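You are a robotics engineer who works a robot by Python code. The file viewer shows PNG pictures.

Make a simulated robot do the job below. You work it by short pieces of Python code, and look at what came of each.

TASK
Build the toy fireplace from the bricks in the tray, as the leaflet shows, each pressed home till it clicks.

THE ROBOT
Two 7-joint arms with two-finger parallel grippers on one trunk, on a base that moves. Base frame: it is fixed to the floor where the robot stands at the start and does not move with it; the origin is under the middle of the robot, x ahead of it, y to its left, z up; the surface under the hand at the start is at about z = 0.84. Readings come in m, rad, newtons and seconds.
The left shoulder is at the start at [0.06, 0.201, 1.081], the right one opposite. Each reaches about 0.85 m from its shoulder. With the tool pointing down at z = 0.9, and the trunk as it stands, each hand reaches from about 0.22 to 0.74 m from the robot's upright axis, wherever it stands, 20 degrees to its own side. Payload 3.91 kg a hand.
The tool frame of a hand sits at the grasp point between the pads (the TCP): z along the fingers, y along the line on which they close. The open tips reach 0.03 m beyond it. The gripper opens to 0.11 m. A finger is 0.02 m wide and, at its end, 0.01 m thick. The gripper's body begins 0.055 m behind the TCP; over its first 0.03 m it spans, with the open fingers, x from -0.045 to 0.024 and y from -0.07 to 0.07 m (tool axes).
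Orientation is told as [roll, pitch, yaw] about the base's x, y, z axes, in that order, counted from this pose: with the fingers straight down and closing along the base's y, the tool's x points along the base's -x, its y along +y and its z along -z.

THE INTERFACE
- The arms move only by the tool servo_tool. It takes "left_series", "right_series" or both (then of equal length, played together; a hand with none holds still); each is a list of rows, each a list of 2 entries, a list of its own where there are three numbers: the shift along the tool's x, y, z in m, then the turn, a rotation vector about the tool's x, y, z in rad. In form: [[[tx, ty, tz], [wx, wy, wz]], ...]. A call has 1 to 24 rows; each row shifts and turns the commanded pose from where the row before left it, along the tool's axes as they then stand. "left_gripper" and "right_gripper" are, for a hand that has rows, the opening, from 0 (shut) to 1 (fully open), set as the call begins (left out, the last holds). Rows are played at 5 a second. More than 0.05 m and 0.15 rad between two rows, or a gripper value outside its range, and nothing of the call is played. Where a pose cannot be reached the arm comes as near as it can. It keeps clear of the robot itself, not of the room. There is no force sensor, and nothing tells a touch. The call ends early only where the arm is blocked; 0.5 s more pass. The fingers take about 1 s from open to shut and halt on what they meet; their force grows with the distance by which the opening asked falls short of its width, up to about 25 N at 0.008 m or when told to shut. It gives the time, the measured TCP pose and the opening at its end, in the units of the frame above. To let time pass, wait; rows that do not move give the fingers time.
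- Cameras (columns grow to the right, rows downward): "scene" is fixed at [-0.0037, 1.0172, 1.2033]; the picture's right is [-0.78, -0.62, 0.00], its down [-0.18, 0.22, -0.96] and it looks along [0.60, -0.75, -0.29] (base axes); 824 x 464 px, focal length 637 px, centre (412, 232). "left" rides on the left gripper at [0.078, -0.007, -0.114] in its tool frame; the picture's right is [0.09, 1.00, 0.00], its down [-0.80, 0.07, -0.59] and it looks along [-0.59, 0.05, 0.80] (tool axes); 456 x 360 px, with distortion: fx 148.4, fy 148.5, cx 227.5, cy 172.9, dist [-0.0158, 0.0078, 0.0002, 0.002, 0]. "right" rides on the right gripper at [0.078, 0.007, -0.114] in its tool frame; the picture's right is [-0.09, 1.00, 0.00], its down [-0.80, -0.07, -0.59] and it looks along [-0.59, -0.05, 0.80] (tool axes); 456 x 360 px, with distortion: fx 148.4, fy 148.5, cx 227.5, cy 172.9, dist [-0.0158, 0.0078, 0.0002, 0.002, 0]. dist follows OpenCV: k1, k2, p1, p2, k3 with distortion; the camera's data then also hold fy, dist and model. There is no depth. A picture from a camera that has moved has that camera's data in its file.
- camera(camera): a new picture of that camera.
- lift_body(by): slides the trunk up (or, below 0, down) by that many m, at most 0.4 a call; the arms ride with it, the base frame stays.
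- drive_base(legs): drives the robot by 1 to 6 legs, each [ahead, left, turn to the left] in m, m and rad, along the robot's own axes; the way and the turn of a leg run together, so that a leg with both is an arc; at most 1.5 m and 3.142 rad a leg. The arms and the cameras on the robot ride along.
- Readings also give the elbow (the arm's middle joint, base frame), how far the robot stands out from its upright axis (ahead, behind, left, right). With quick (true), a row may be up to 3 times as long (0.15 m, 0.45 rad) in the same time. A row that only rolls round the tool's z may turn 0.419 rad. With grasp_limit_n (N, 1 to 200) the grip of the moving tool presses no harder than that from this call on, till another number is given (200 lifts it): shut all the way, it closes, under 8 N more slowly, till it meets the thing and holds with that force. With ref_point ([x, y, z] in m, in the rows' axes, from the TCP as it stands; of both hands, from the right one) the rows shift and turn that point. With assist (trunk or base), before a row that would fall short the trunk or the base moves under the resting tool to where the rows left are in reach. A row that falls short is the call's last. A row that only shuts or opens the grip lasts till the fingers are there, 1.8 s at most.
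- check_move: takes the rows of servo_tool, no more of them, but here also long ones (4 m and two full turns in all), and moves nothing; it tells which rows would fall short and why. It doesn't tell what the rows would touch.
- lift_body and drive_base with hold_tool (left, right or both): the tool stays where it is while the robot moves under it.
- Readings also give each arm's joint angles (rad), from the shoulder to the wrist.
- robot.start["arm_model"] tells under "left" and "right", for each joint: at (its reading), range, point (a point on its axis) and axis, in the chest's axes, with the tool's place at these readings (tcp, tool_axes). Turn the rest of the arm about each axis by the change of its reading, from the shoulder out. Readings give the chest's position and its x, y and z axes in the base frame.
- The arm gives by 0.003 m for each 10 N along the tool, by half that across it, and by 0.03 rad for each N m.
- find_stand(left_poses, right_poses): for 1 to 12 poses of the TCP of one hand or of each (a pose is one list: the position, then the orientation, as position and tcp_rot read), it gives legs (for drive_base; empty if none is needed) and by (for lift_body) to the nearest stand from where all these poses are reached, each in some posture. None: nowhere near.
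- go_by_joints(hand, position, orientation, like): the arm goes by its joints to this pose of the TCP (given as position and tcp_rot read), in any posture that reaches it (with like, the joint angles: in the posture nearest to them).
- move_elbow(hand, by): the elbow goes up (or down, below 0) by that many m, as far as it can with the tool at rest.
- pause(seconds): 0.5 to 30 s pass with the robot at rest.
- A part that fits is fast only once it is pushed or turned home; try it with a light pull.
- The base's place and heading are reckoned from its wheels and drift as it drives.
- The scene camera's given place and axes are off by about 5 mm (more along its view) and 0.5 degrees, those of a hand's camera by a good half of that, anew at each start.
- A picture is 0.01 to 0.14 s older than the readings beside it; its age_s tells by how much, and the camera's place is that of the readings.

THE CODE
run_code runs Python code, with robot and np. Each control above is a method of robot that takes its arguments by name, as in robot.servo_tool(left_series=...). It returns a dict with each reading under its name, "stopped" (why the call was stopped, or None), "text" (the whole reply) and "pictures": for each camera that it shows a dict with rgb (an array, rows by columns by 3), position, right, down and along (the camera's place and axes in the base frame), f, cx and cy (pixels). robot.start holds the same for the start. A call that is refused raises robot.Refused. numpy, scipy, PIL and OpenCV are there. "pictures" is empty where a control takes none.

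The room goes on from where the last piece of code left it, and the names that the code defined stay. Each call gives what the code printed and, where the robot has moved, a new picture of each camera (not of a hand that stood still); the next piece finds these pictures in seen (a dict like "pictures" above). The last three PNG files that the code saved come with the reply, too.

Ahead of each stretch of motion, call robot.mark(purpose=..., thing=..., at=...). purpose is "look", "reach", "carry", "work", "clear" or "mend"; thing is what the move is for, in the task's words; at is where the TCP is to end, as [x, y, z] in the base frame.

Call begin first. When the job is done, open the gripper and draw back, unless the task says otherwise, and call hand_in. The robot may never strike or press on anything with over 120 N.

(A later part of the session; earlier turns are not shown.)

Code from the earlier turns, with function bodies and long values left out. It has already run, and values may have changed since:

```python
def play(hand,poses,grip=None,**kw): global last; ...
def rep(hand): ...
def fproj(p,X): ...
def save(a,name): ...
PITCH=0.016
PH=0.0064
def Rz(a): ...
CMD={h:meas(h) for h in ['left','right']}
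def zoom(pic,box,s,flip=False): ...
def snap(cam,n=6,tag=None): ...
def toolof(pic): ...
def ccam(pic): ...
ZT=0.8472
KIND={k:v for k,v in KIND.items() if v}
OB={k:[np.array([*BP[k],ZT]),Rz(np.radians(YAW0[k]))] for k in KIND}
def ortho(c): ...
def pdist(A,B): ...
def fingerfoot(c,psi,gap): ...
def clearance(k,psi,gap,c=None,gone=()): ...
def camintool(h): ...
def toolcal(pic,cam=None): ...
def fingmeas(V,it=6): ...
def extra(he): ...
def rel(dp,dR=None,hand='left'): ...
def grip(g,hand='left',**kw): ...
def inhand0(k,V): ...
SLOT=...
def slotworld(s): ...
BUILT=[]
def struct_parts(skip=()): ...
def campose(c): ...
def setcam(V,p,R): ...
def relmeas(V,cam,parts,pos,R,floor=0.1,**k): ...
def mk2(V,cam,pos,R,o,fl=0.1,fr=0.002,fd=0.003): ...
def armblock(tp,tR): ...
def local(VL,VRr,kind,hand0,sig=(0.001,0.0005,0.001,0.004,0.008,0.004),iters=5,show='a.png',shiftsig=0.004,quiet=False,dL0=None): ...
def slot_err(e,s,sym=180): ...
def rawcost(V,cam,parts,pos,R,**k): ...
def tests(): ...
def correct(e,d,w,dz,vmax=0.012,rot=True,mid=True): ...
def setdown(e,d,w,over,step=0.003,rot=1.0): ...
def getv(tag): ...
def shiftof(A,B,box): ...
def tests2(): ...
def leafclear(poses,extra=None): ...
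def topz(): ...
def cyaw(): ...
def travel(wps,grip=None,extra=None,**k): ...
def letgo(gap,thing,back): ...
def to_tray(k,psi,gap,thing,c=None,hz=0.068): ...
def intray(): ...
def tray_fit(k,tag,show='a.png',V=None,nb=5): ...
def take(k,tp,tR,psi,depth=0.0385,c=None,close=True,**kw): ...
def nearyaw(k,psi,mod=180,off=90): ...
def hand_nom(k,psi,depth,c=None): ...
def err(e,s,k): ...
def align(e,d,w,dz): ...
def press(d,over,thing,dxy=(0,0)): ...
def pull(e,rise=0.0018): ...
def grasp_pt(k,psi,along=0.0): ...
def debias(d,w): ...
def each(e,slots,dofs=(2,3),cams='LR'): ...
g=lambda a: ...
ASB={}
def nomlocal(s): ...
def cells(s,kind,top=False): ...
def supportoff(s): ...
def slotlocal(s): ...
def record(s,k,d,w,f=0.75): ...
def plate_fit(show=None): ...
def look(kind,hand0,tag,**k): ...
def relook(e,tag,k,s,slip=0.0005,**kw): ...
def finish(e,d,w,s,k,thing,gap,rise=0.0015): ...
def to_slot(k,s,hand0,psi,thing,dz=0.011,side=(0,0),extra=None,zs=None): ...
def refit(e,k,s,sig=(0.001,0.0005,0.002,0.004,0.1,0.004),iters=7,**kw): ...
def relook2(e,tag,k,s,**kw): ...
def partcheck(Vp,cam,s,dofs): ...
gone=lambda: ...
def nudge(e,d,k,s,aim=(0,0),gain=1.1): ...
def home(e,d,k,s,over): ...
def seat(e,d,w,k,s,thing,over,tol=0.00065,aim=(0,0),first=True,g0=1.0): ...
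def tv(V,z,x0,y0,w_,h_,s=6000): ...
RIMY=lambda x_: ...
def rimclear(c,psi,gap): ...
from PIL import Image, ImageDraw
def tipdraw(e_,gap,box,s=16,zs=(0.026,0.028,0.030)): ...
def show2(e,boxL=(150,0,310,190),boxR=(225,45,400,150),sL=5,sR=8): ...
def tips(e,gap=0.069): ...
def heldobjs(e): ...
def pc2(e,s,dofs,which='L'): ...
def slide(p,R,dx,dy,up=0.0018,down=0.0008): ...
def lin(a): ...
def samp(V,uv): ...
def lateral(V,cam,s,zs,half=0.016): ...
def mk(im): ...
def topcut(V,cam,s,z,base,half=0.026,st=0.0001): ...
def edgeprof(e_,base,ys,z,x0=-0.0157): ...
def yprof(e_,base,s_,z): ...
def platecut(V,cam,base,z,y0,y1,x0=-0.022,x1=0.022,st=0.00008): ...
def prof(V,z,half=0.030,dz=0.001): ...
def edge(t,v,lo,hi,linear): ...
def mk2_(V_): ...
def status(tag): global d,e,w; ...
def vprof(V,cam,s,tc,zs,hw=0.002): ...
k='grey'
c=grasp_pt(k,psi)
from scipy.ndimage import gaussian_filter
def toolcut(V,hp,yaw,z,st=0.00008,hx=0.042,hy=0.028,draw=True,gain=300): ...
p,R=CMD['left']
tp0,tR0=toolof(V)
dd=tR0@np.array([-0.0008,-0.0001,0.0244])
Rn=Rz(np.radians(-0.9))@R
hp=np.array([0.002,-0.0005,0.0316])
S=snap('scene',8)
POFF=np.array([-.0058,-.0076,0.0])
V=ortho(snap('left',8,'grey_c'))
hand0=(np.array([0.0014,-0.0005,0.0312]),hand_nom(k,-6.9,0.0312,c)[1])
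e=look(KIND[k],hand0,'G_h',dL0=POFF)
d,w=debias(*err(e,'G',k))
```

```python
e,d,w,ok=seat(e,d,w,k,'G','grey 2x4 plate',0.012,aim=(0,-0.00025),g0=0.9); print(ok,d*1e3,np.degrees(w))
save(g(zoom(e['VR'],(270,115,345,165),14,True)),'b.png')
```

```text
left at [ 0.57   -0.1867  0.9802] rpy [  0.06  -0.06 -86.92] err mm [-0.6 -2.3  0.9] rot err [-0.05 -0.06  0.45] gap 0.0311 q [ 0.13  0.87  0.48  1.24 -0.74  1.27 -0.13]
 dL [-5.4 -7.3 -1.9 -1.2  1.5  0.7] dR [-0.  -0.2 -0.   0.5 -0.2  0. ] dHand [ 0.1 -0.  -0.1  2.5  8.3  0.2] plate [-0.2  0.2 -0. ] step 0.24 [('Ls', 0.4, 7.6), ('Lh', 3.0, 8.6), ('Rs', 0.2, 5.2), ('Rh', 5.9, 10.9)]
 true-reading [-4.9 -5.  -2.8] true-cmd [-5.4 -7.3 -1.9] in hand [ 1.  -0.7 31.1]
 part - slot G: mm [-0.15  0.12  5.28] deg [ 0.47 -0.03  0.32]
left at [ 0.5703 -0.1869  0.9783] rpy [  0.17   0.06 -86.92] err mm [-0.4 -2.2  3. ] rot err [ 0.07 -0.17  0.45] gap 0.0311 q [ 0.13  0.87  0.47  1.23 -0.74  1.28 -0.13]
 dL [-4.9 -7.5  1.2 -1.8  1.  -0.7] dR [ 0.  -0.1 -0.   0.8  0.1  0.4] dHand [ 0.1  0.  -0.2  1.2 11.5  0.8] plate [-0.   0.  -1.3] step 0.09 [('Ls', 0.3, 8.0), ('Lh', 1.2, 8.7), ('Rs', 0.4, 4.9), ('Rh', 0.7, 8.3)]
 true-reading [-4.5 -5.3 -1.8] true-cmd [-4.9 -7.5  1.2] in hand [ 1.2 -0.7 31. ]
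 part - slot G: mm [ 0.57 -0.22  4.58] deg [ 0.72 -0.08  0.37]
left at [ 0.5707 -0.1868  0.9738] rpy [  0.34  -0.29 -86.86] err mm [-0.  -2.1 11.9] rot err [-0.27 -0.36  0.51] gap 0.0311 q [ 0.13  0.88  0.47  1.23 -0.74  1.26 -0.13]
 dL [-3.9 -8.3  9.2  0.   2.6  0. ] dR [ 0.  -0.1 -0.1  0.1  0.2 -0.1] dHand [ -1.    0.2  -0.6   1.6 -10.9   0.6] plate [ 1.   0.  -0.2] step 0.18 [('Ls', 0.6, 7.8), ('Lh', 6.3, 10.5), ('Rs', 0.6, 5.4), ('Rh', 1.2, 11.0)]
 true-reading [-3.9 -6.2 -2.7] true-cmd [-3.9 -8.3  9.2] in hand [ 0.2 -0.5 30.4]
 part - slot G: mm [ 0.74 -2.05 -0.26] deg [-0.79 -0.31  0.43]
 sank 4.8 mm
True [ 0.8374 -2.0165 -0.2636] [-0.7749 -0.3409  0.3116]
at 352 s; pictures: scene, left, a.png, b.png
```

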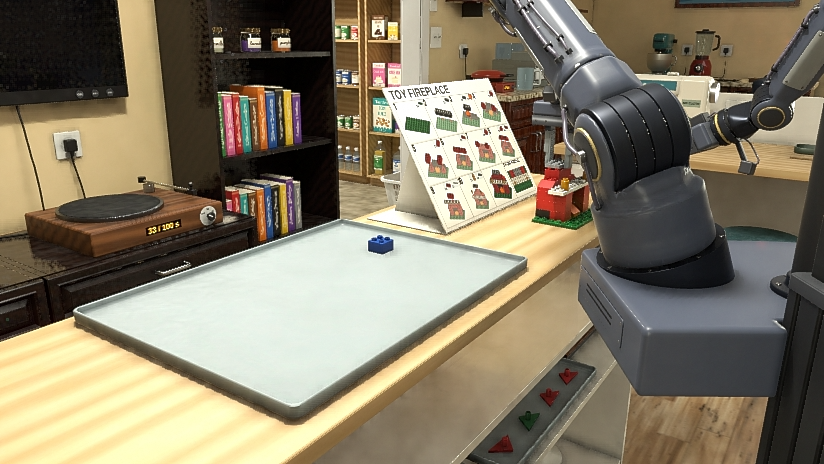

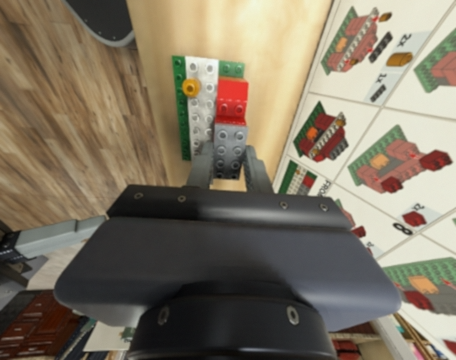

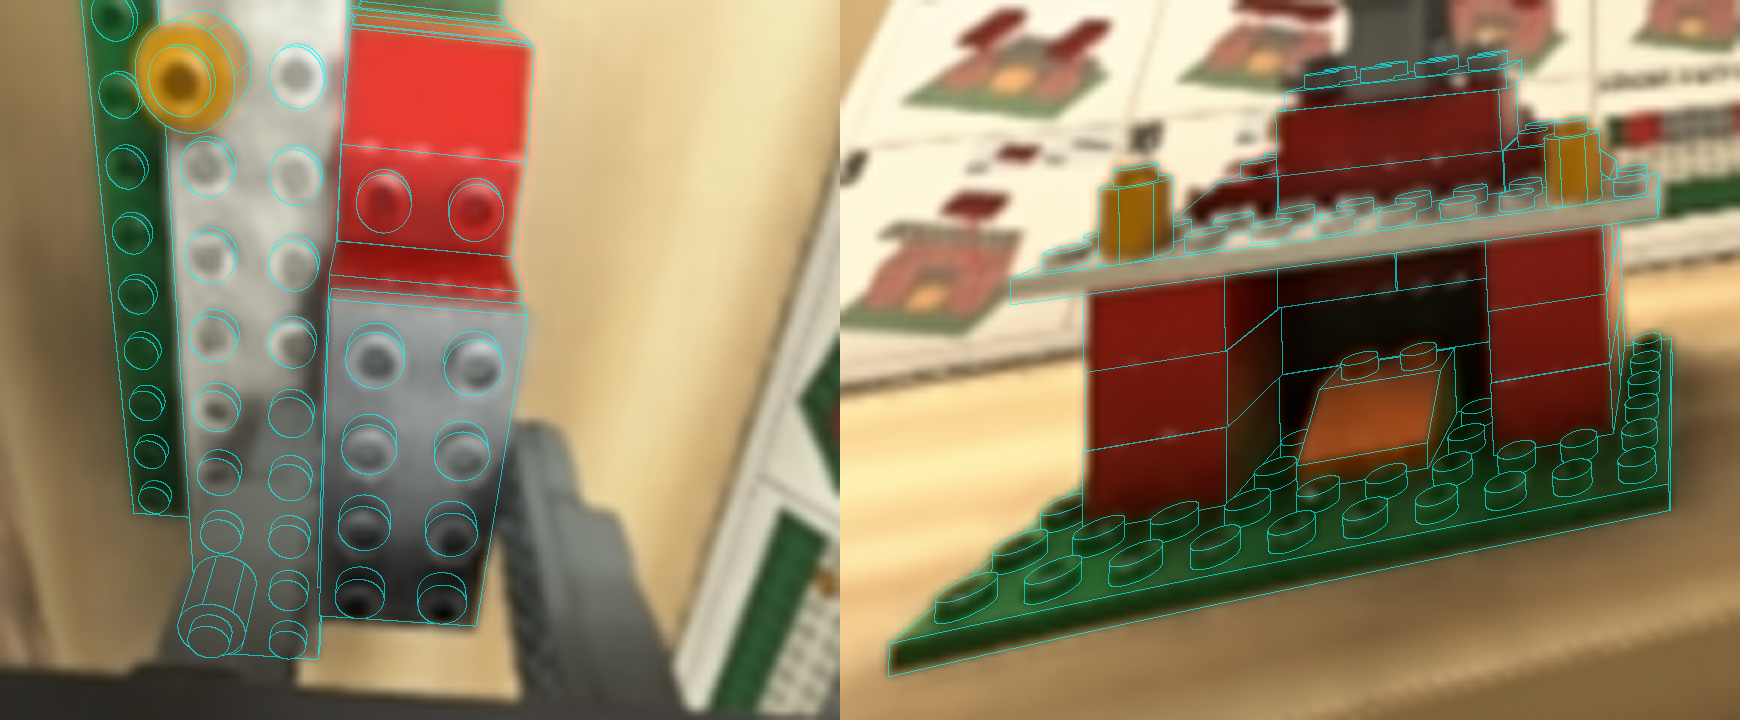

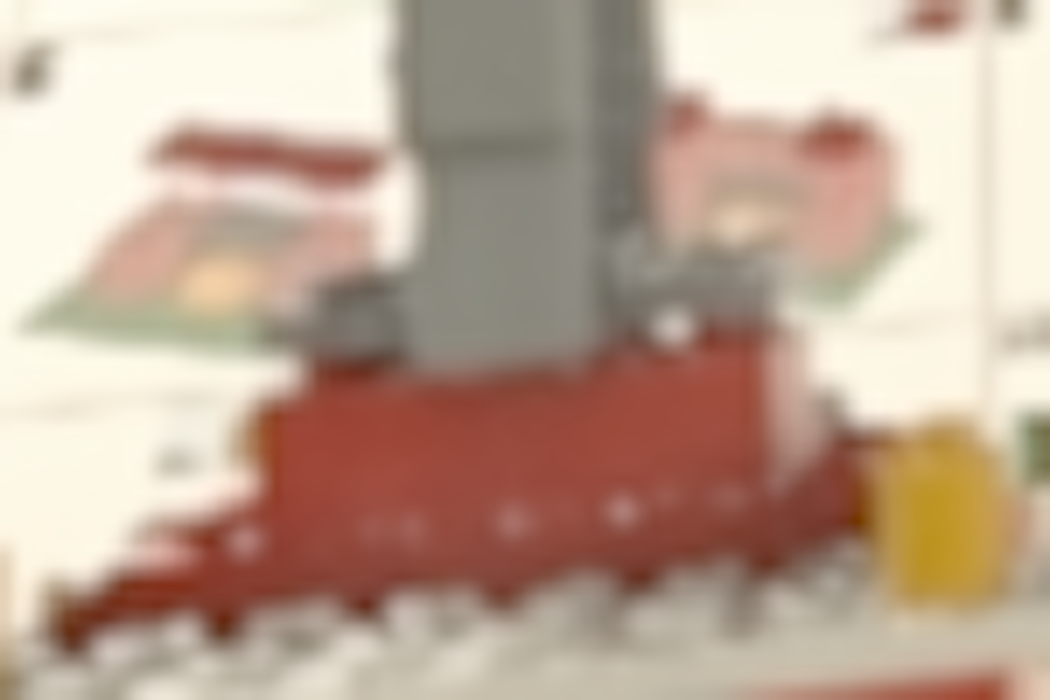

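```python
E_Gp=e
keep=[OB['base'][0].copy(),OB['base'][1].copy()]
for z0 in (0.0262,0.0275):
    h0=(np.array([0.0015,-0.0005,z0]),hand0[1])
    e_=local(e['VL'],e['VR'],'p24',h0,dL0=e['tp']-CMD['left'][0],sig=(0.002,0.0005,0.002,0.004,0.03,0.006),iters=9); e_.update(VL=e['VL'],VR=e['VR'],kind='p24')
    print('in hand',e_['hand'][0]*1e3); d_,w_=debias(*err(e_,'G',k))
e=e_; d,w=d_,w_
show2(e,boxL=(195,100,270,185),boxR=(270,115,345,165),sL=11,sR=14)
save(np.vstack([g(zoom(getv(t_),(275,122,340,152),16,True)) for t_ in ('G_2R','G_tR','G_pR')]),'c.png')
```

```text
dL [-3.8 -8.  10.4 -0.5  1.7  0.8] dR [-0.  -0.2 -0.   0.3 -0.2 -0.1] dHand [-0.  -0.1  0.4  2.  11.   6.3] plate [ 0.1 -0.   1.2] step 0.1 [('Ls', 0.3, 7.7), ('Lh', 2.4, 8.7), ('Rs', 0.3, 5.3), ('Rh', 2.2, 9.8)]
in hand [ 1.4554 -0.5563 26.5936]
 part - slot G: mm [ 0.74 -0.55  4.79] deg [ 0.43 -0.32  0.08]
 dL [-3.6 -8.1 10.2 -0.1  1.8  0.8] dR [-0.  -0.1 -0.   0.1 -0.2 -0.2] dHand [ 0.1 -0.  -1.   2.4 18.4  6.3] plate [0.2 0.  0.2] step 0.03 [('Ls', 0.3, 7.7), ('Lh', 2.9, 8.7), ('Rs', 0.3, 5.3), ('Rh', 1.8, 9.2)]
in hand [ 1.5579 -0.5434 26.5413]
 part - slot G: mm [ 0.73 -0.53  4.64] deg [ 0.88 -0.3   0.07]
at 352 s; pictures: a.png, b.png, c.png
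```

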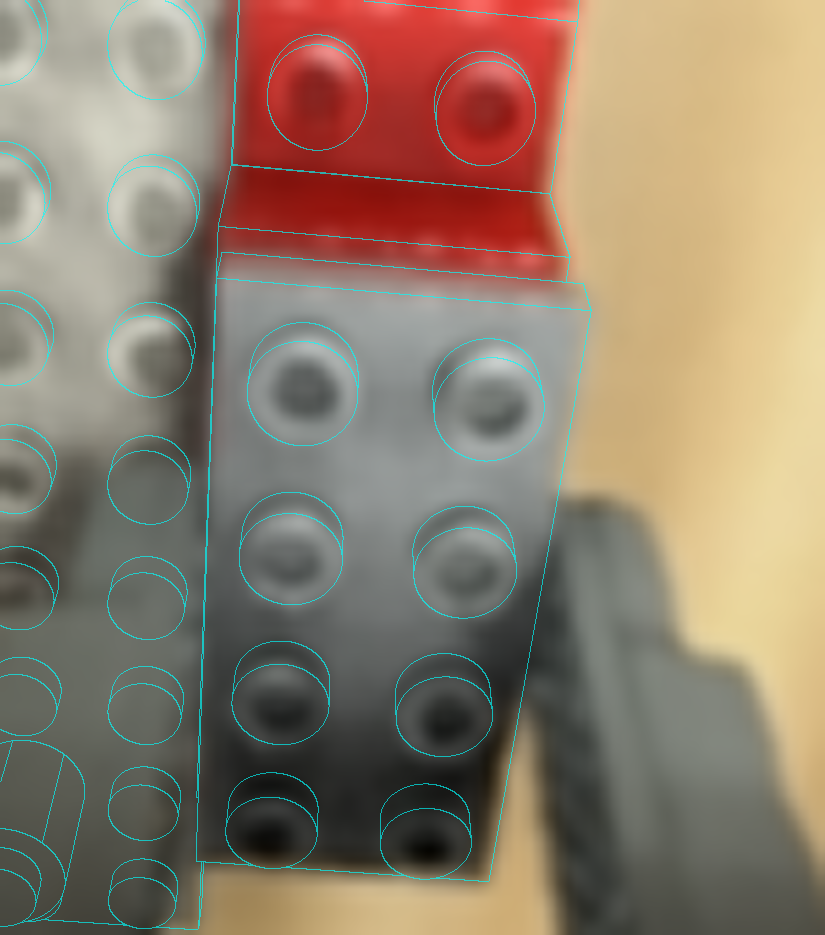

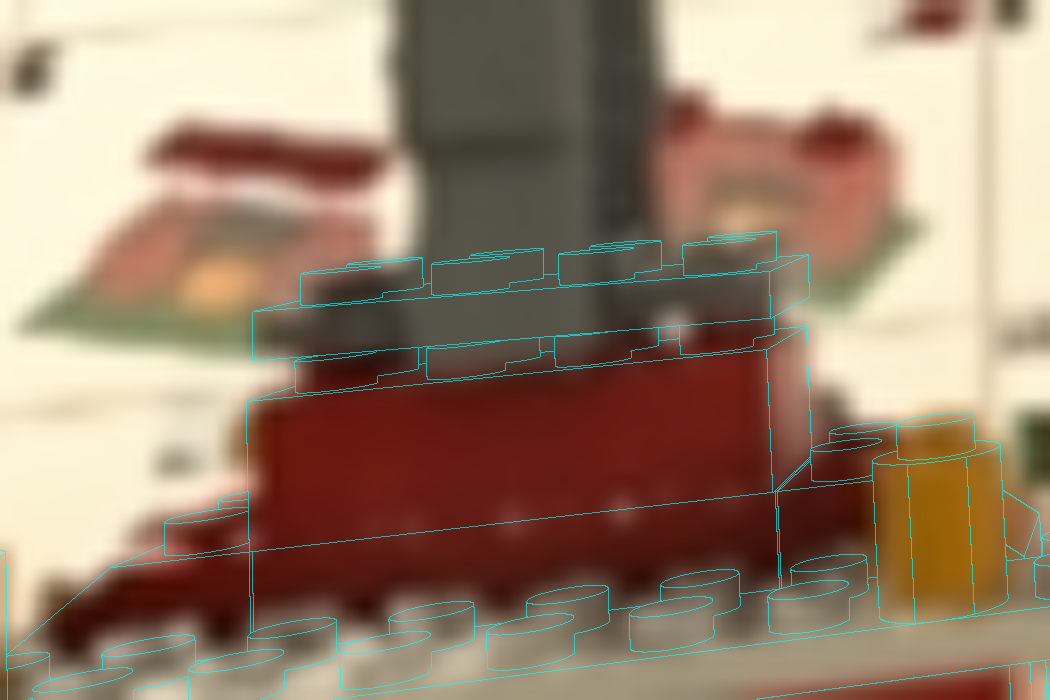

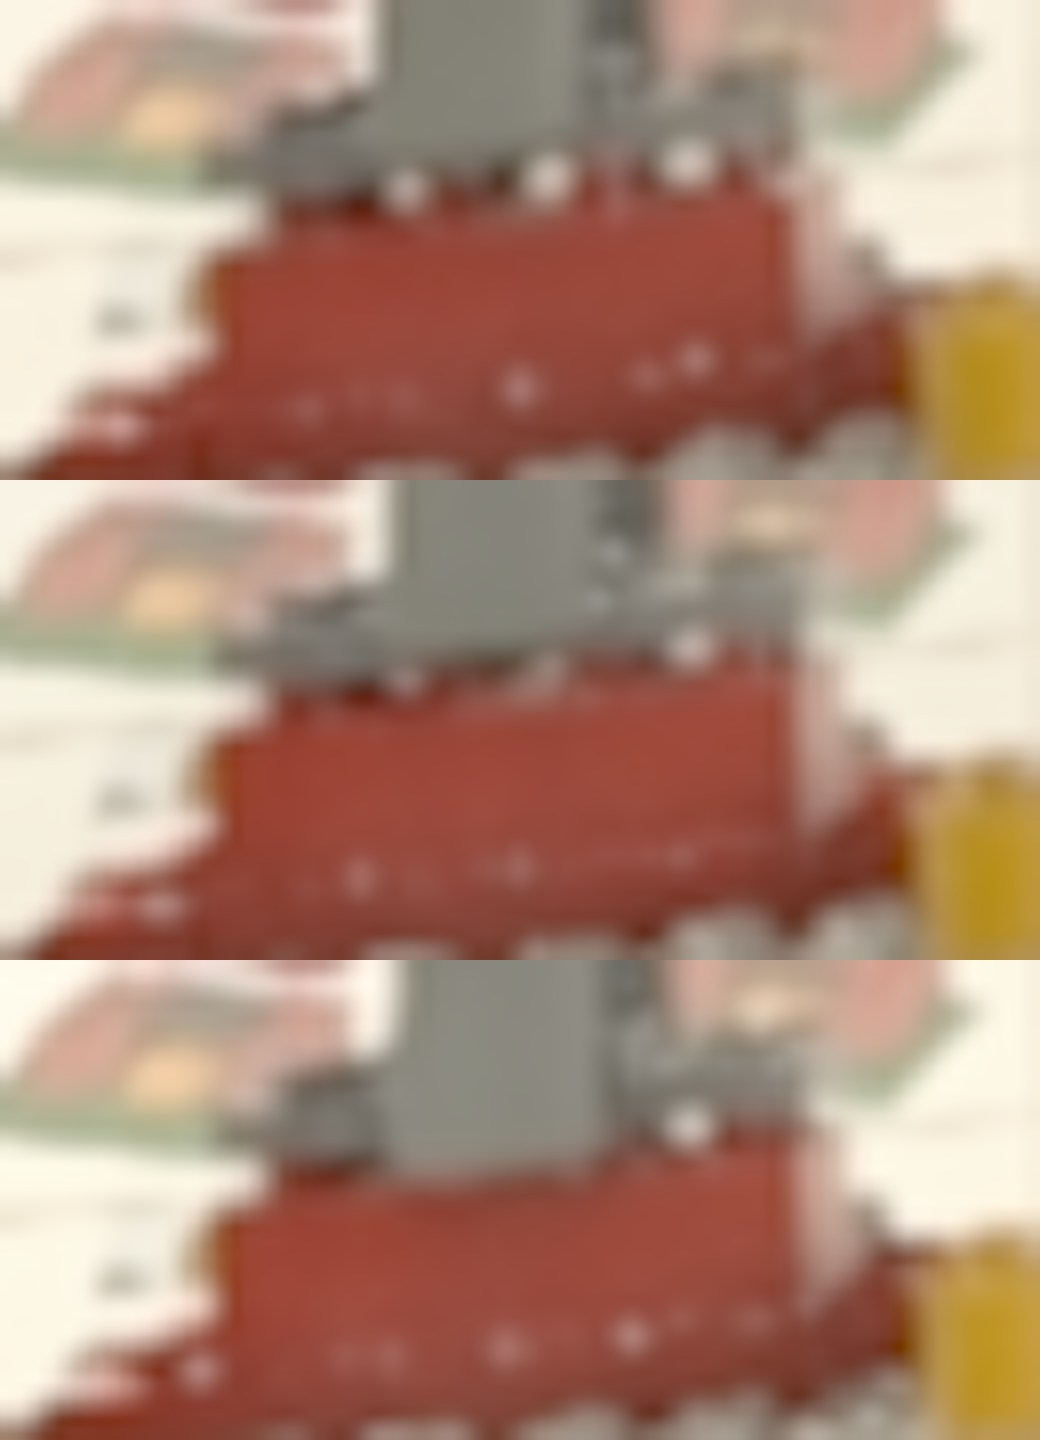

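```python
p,R=CMD['left']; up=e['tp'][2]-p[2]+0.0016+0.0010
robot.mark(purpose='mend',thing='grey 2x4 plate',at=(e['tp']+[-0.0007,0.0005,-0.001]).tolist())
play('left',[(p+[0,0,0.5*up],R),(p+[0,0,0.9*up],R),(p+[0,0,up],R),(p+[-0.0005,0.0004,up],R)]); rep('left')
e,d,w=relook(e,'G_3',k,'G',show=None); print(d*1e3,np.degrees(w))
show2(e,boxL=(195,100,270,185),boxR=(270,115,345,165),sL=11,sR=14)
```

```text
left at [ 0.5684 -0.1875  0.9741] rpy [  0.06  -0.06 -86.8 ] err mm [-1.8 -3.2 -0.6] rot err [-0.05 -0.06  0.57] gap 0.031 q [ 0.13  0.87  0.47  1.24 -0.74  1.26 -0.13]
 dL [-5.9 -8.2 -2.2  0.3 -0.   0.9] dR [-0.  -0.1  0.1  0.3 -0.5 -0.2] dHand [-0.1 -0.  -0.   2.   5.8  3.7] plate [-1.3 -0.3 -0.3] step 0.29 [('Ls', 0.1, 7.3), ('Lh', 2.8, 8.4), ('Rs', 0.1, 5.0), ('Rh', 2.2, 9.8)]
 true-reading [-4.1 -5.  -1.6] true-cmd [-5.9 -8.2 -2.2] in hand [ 1.5 -0.6 26.5]
 part - slot G: mm [-0.91  0.05  5.05] deg [ 0.4  -0.09  0.19]
[-0.9081  0.005   5.0497] [ 0.3989 -0.0705  0.0803]
at 353 s; pictures: scene, a.png, b.png
```

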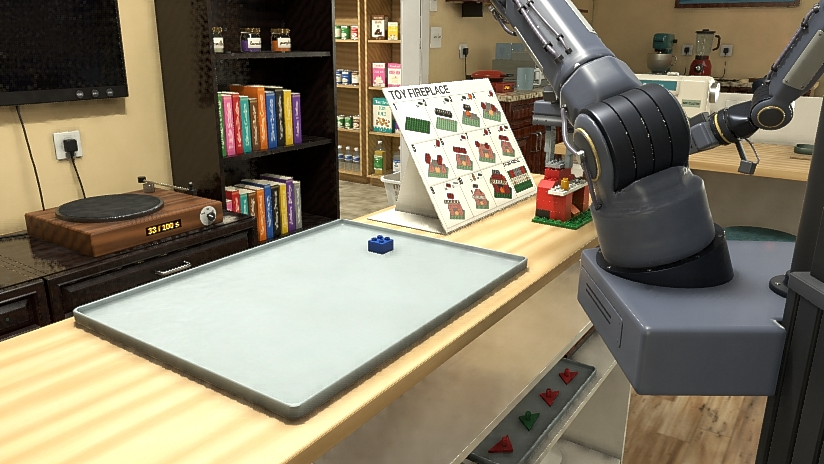

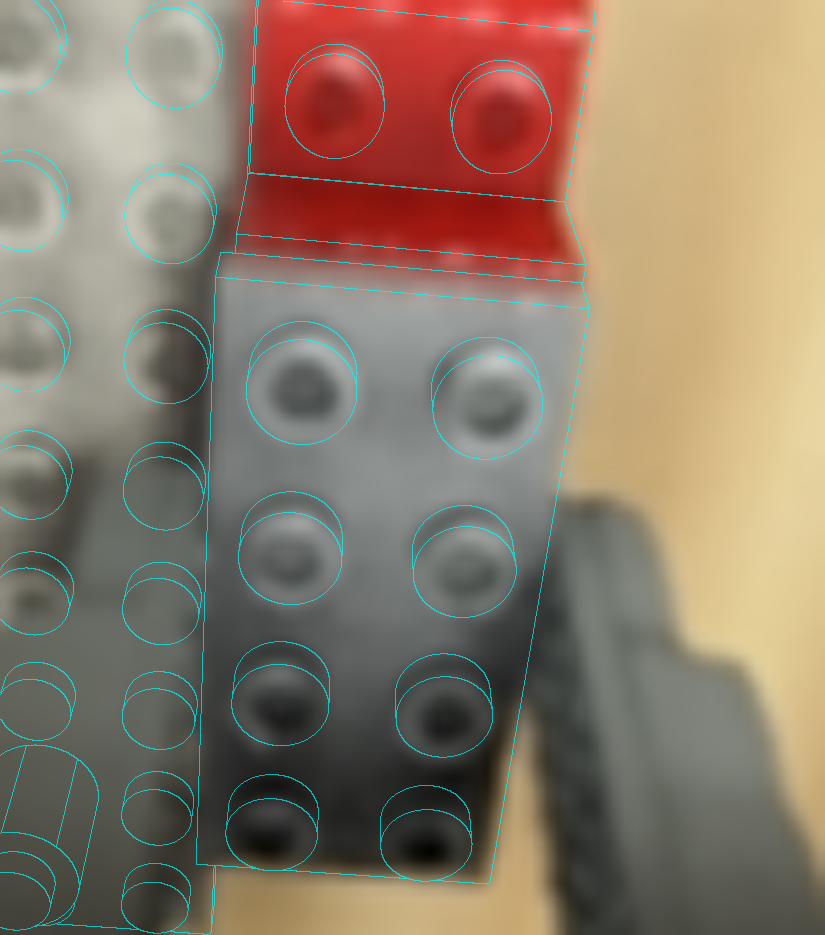

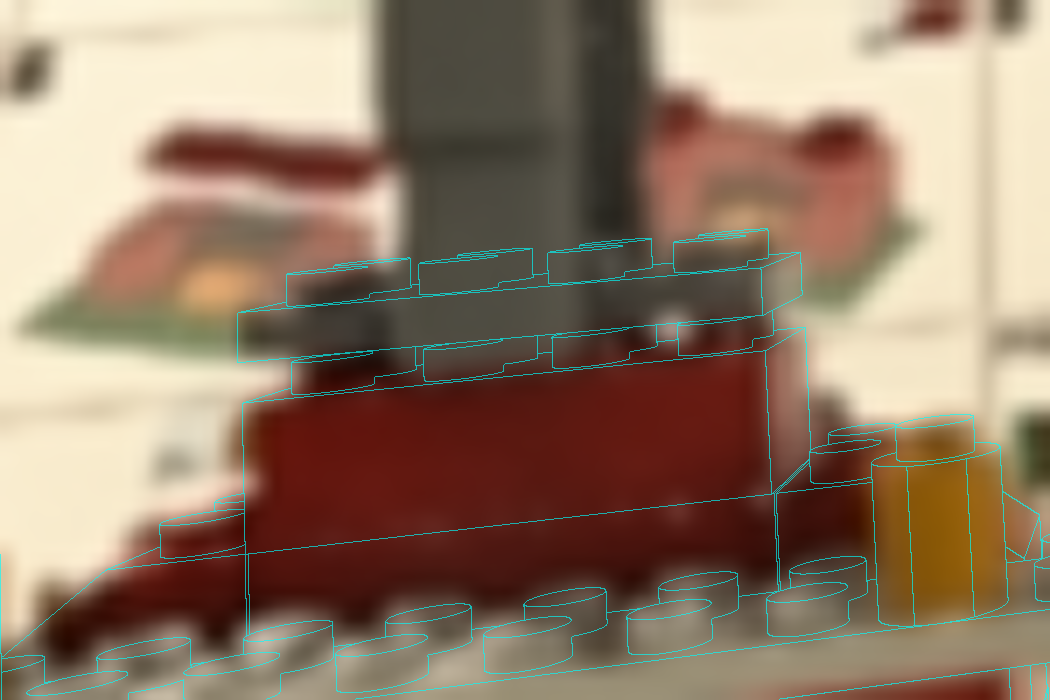

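```python
p,R=CMD['left']; q=p+np.array([0.0006,0.0001,0])
play('left',[(q,R),(q-[0,0,0.0012],R),(q-[0,0,0.0031],R)]); rep('left')
e,d,w=relook(e,'G_4',k,'G',show=None); print(d*1e3,np.degrees(w))
save(np.vstack([g(zoom(getv(t_),(275,122,340,152),16,True)) for t_ in ('G_pR','G_3R','G_4R')]),'c.png')
```

```text
left at [ 0.57   -0.1875  0.9734] rpy [  0.17  -0.17 -86.8 ] err mm [-0.8 -3.3  1.8] rot err [-0.16 -0.18  0.57] gap 0.031 q [ 0.13  0.87  0.46  1.24 -0.74  1.26 -0.13]
 dL [-4.8 -7.9  0.7 -0.4  1.1 -0.3] dR [-0.  -0.1 -0.   0.6 -0.   0.1] dHand [ 0.1  0.  -0.1  1.6  7.2  3.8] plate [-0.   0.  -0.5] step 0.12 [('Ls', 0.3, 7.5), ('Lh', 2.2, 8.3), ('Rs', 0.2, 5.0), ('Rh', 2.0, 10.4)]
 true-reading [-4.  -4.6 -1.1] true-cmd [-4.8 -7.9  0.7] in hand [ 1.5 -0.6 26.5]
 part - slot G: mm [0.87 0.38 4.91] deg [ 0.31 -0.11  0.21]
[0.8499 0.4176 4.9076] [ 0.3101 -0.0913  0.0968]
at 354 s; pictures: scene, c.png
```

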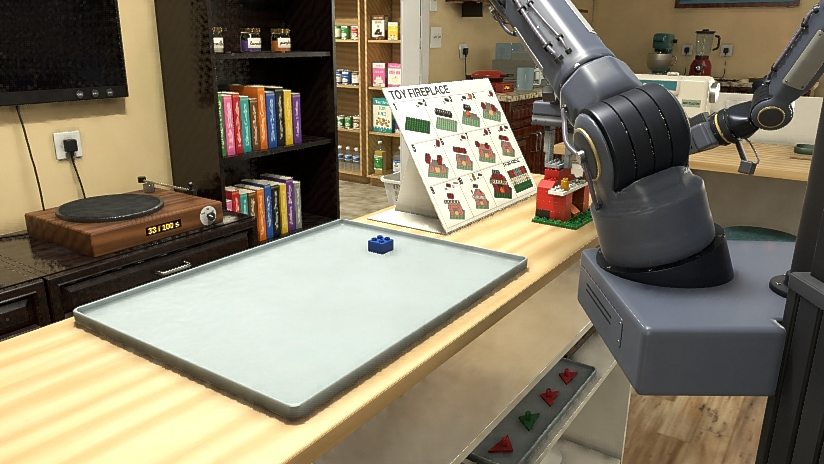

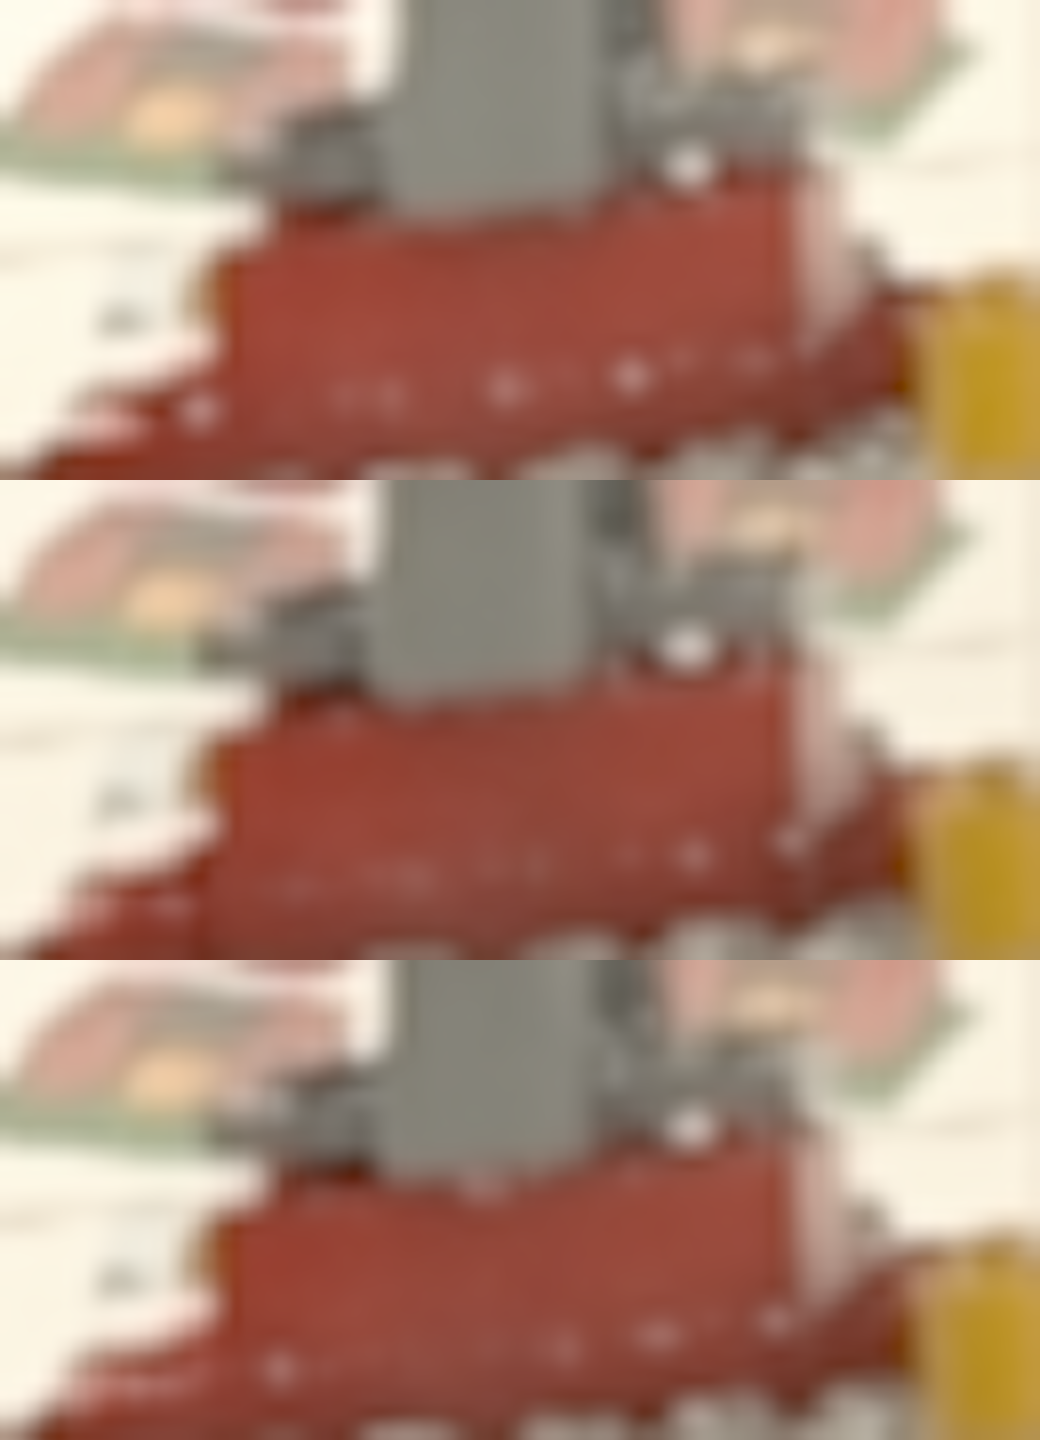

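```python
p,R=CMD['left']; v=OB['base'][1]@np.array([-0.0012,-0.0003,0])
play('left',[(p+f*v+[0,0,z],R) for f,z in ((0,0.0012),(0.35,0.0012),(0.7,0.0012),(1,0.0012),(1,0.0003))]); rep('left')
e,d,w=relook(e,'G_5',k,'G',show=None); print(d*1e3,np.degrees(w))
save(np.vstack([g(zoom(getv(t_),(275,122,340,152),16,True)) for t_ in ('G_4R','G_5R')]),'c.png')
```

```text
left at [ 0.5699 -0.1873  0.9732] rpy [  0.17  -0.06 -86.8 ] err mm [ 0.3 -2.8  1.3] rot err [-0.05 -0.17  0.57] gap 0.031 q [ 0.13  0.87  0.46  1.24 -0.74  1.26 -0.13]
 dL [-4.3 -7.4 -0.  -1.2  1.1  0.4] dR [-0.  -0.1  0.   0.  -0.2 -0.2] dHand [-0.  -0.   0.1  2.3  6.7  4.1] plate [ 0.   0.6 -0.3] step 0.04 [('Ls', 0.2, 7.7), ('Lh', 3.2, 8.7), ('Rs', 0.2, 5.2), ('Rh', 0.6, 10.2)]
 true-reading [-4.6 -4.7 -1.3] true-cmd [-4.3 -7.4 -0. ] in hand [ 1.5 -0.6 26.5]
 part - slot G: mm [ 0.08 -0.02  4.44] deg [ 0.38 -0.06  0.26]
[ 0.0851 -0.0184  4.4388] [ 0.3813 -0.0375  0.1496]
at 355 s; pictures: scene, c.png
```

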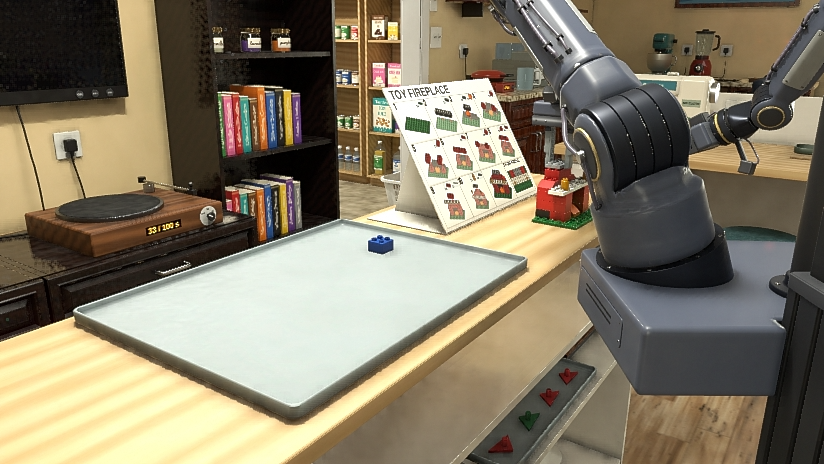

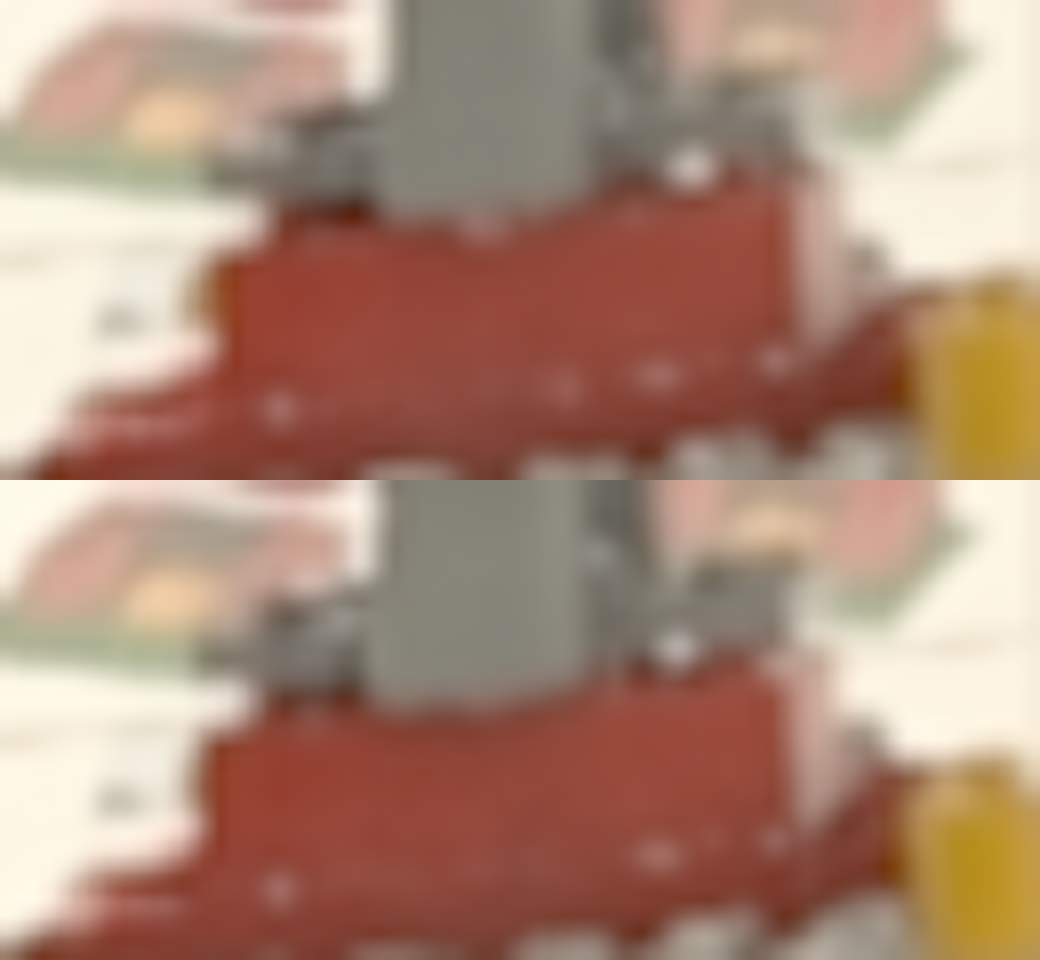

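```python
p,R=CMD['left']
robot.mark(purpose='mend',thing='grey 2x4 plate',at=(e['tp']+[0,0,0.0048]).tolist())
play('left',[(p+[0,0,0.0017],R)]); grip(0.036/0.11)
play('left',[(p+[0,0,0.0045],R),(p+[0,0,0.0068],R)]); rep('left')
VL=ortho(snap('left',6,'G_6'));VRr=ortho(snap('right',6,'G_6R'))
save(np.vstack([g(zoom(getv(t_),(275,122,340,152),16,True)) for t_ in ('G_5R','G_6R')]),'c.png')
ASB['G']=ASB['M2'].copy(); SLOT_G=SLOT['G']; SLOT['G']=(2,0,5,0.0043/PH,0); BUILT.append(('G','grey'))
e6=local(VL,VRr,None,hand0,dL0=np.array([-0.0045,-0.0076,-0.002]),iters=7,show=None); e6.update(VL=VL,VR=VRr,kind=None)
sp,sR=slotworld('G'); print('plate in tool',(e6['tR'].T@(sp-e6['tp'])*1e3).round(2))
pc2(e6,'G',(0,1,5)); pc2(e6,'G',(2,),'R')
BUILT.pop(); SLOT['G']=SLOT_G; ASB.pop('G')
```

```text
left at [ 0.5702 -0.1872  0.9735] rpy [  0.06   0.06 -86.8 ] err mm [ 0.6 -2.7 -0.1] rot err [ 0.06 -0.05  0.57] gap 0.0359 q [ 0.13  0.87  0.46  1.24 -0.74  1.26 -0.13]
left at [ 0.569  -0.1855  0.9785] rpy [  0.06   0.06 -86.8 ] err mm [-0.6 -1.  -0.2] rot err [ 0.06 -0.05  0.57] gap 0.0359 q [ 0.12  0.87  0.47  1.24 -0.73  1.27 -0.13]
 dL [-4.7 -7.2 -1.8 -1.4  0.3  0.7] dR [-0.1 -0.2 -0.  -0.1 -0.3 -0.1] dHand [ 0.  0.  0.  0. -0. -0.] plate [ 0.   0.2 -0.8] step 0.1 [('Ls', 0.2, 8.3), ('Rs', 0.5, 5.2)]
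plate in tool [ 1.46 -0.25 31.71]
 check L G [ 0.12 -0.13  0.  ] [ 0.    0.   -0.29] 9.2
 check R G [0.   0.   0.58] [0. 0. 0.] 9.8
at 358 s; pictures: scene, left, c.png
```

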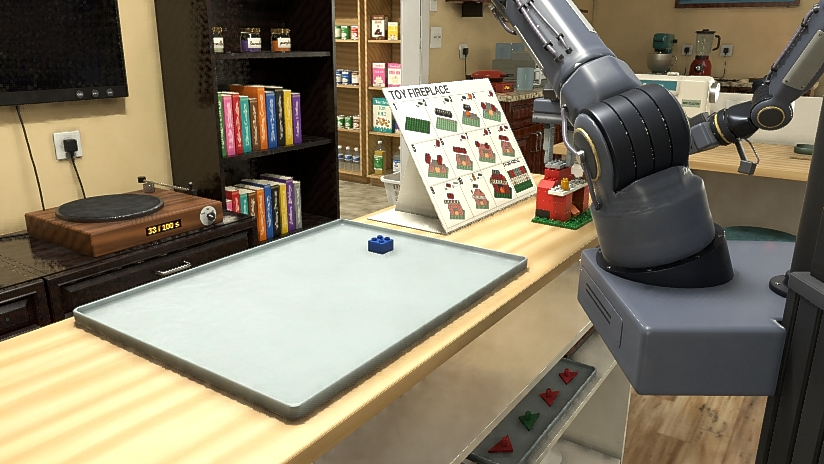

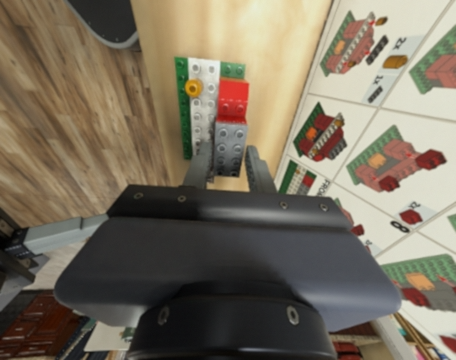

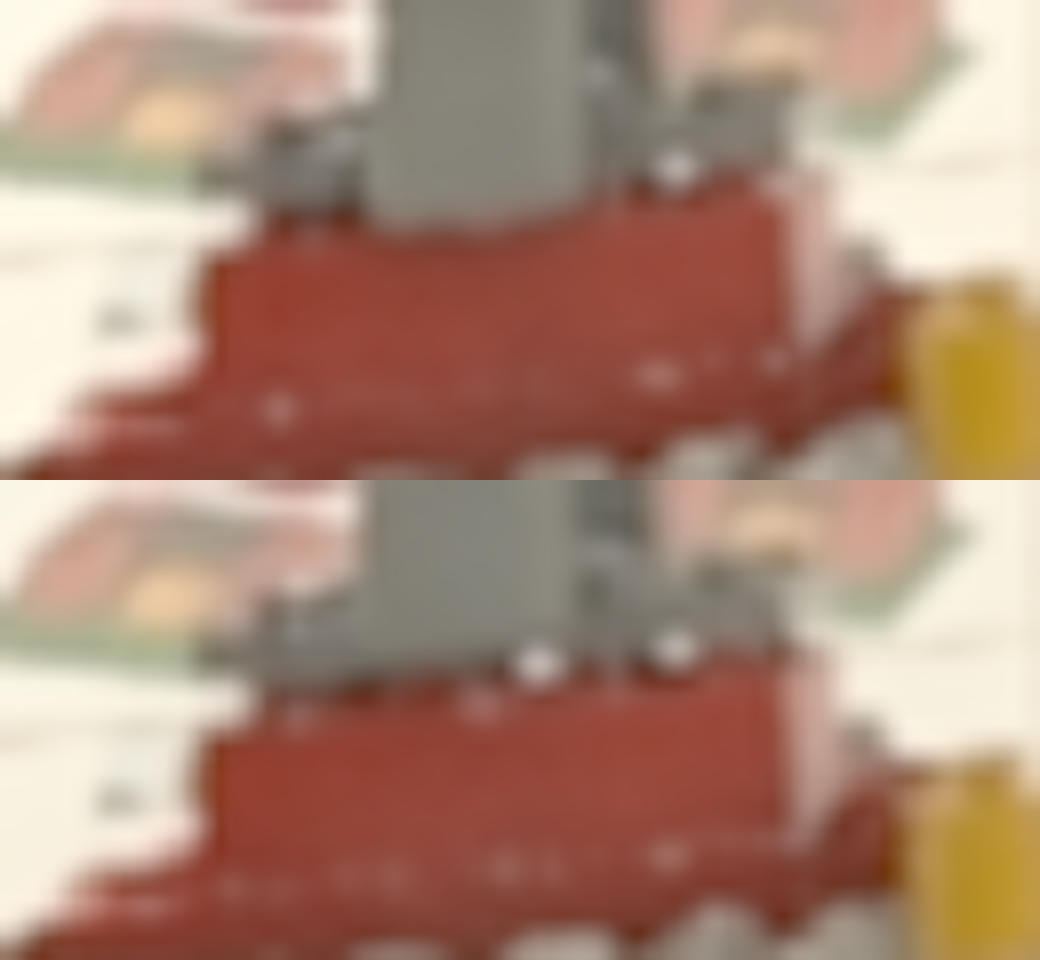

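```python
grip(0.0)
p,R=CMD['left']
robot.mark(purpose='work',thing='grey 2x4 plate',at=(e6['tp']-[0,0,0.004]).tolist())
play('left',[(p-[0,0,z],R) for z in (0.002,0.005,0.008,0.0108)]); rep('left')
VL=ortho(snap('left',6,'G_7'));VRr=ortho(snap('right',6,'G_7R'))
h0=(np.array([0.0014,-0.0005,0.0314]),hand0[1])
e=local(VL,VRr,'p24',h0,dL0=np.array([-0.0043,-0.0076,0.007]),sig=(0.001,0.0005,0.0015,0.004,0.015,0.006),iters=9,show=None); e.update(VL=VL,VR=VRr,kind='p24')
print('in hand',e['hand'][0]*1e3); d,w=debias(*err(e,'G',k))
save(np.vstack([g(zoom(getv(t_),(275,122,340,152),16,True)) for t_ in ('G_6R','G_7R')]),'c.png')
```

```text
left at [ 0.5698 -0.1867  0.9793] rpy [  0.     0.06 -86.8 ] err mm [ 0.2 -2.2  0.6] rot err [0.06 0.   0.57] gap 0.0309 q [ 0.12  0.86  0.47  1.24 -0.73  1.27 -0.13]
left at [ 0.5688 -0.1872  0.9787] rpy [  0.17  -0.17 -86.8 ] err mm [-0.8 -2.7 10.8] rot err [-0.16 -0.18  0.57] gap 0.0309 q [ 0.12  0.87  0.46  1.23 -0.74  1.26 -0.13]
 dL [-4.7 -7.5  7.9  0.6  2.7 -0.8] dR [ 0.  -0.1  0.   0.3  0.2 -0.1] dHand [-0.  -0.1  0.2  4.3 16.5  4.3] plate [-0.1 -0.4  0.6] step 0.08 [('Ls', 0.4, 7.6), ('Lh', 5.8, 8.6), ('Rs', 0.1, 4.8), ('Rh', 0.9, 8.6)]
in hand [ 1.3947 -0.6435 31.645 ]
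 part - slot G: mm [-0.23  0.09  3.28] deg [0.92 0.06 0.2 ]
at 359 s; pictures: scene, left, c.png
```

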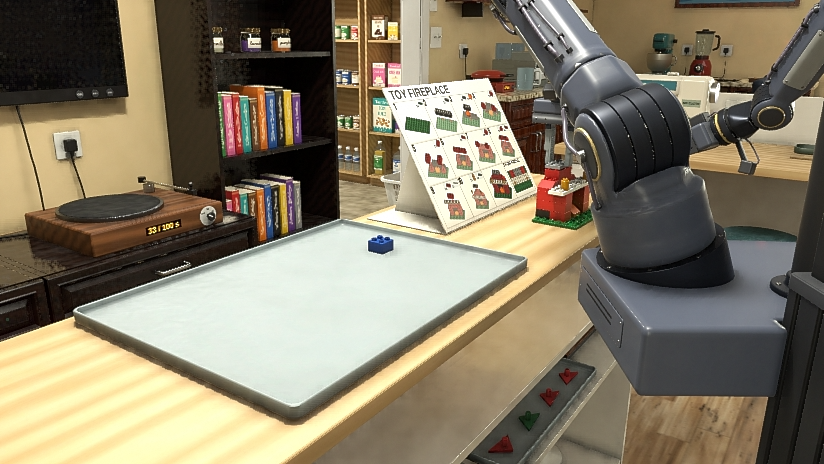

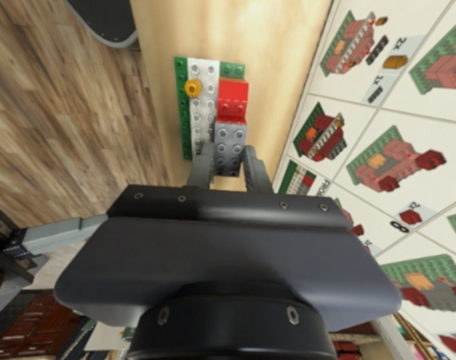

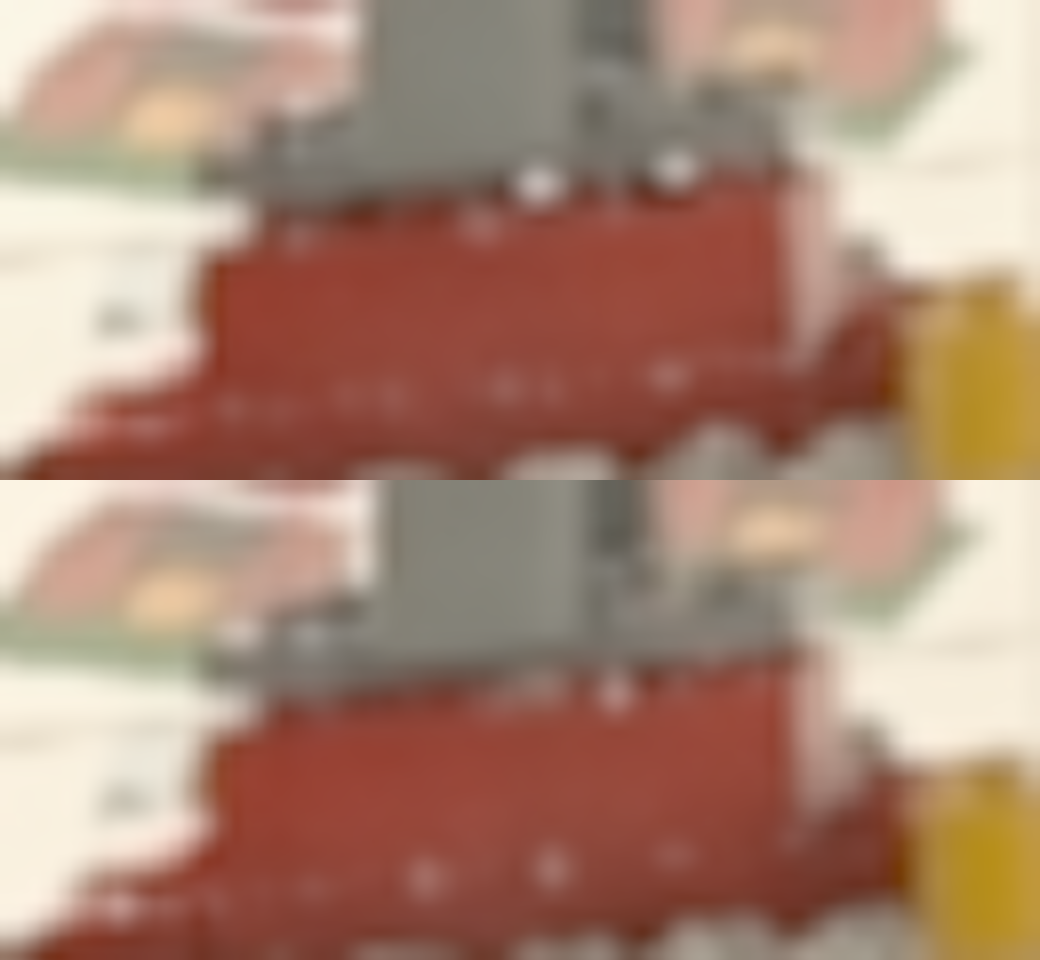

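```python
p,R=CMD['left']
play('left',[(p-[0,0,z],R) for z in (0.0028,0.0055)]); rep('left')
VL=ortho(snap('left',6,'G_8'));VRr=ortho(snap('right',6,'G_8R'))
h0=(np.array([0.0014,-0.0005,0.0312]),hand0[1])
e=local(VL,VRr,'p24',h0,dL0=np.array([-0.0043,-0.0076,0.010]),sig=(0.001,0.0005,0.0015,0.004,0.015,0.006),iters=9); e.update(VL=VL,VR=VRr,kind='p24')
print('in hand',e['hand'][0]*1e3); d,w=debias(*err(e,'G',k))
save(np.vstack([g(zoom(getv(t_),(275,122,340,152),16,True)) for t_ in ('G_7R','G_8R')]),'c.png')
```

```text
left at [ 0.5685 -0.1859  0.9744] rpy [  0.06  -0.06 -86.8 ] err mm [-1.1 -1.4 12. ] rot err [-0.05 -0.06  0.57] gap 0.0316 q [ 0.12  0.88  0.46  1.23 -0.74  1.26 -0.13]
 dL [-4.5 -8.  10.2 -1.2  0.5  0.3] dR [ 0.  -0.1 -0.   0.2  0.  -0.3] dHand [-0.7 -0.   0.7  0.8  4.6  3.6] plate [ 0.  -0.2 -0. ] step 0.03 [('Ls', 0.2, 7.6), ('Lh', 0.9, 9.2), ('Rs', 0.0, 5.0), ('Rh', 0.6, 7.3)]
in hand [ 0.7082 -0.5494 31.8825]
 part - slot G: mm [ 0.02 -0.84 -0.16] deg [ 0.32 -0.08  0.19]
at 360 s; pictures: scene, left, a.png, c.png
```

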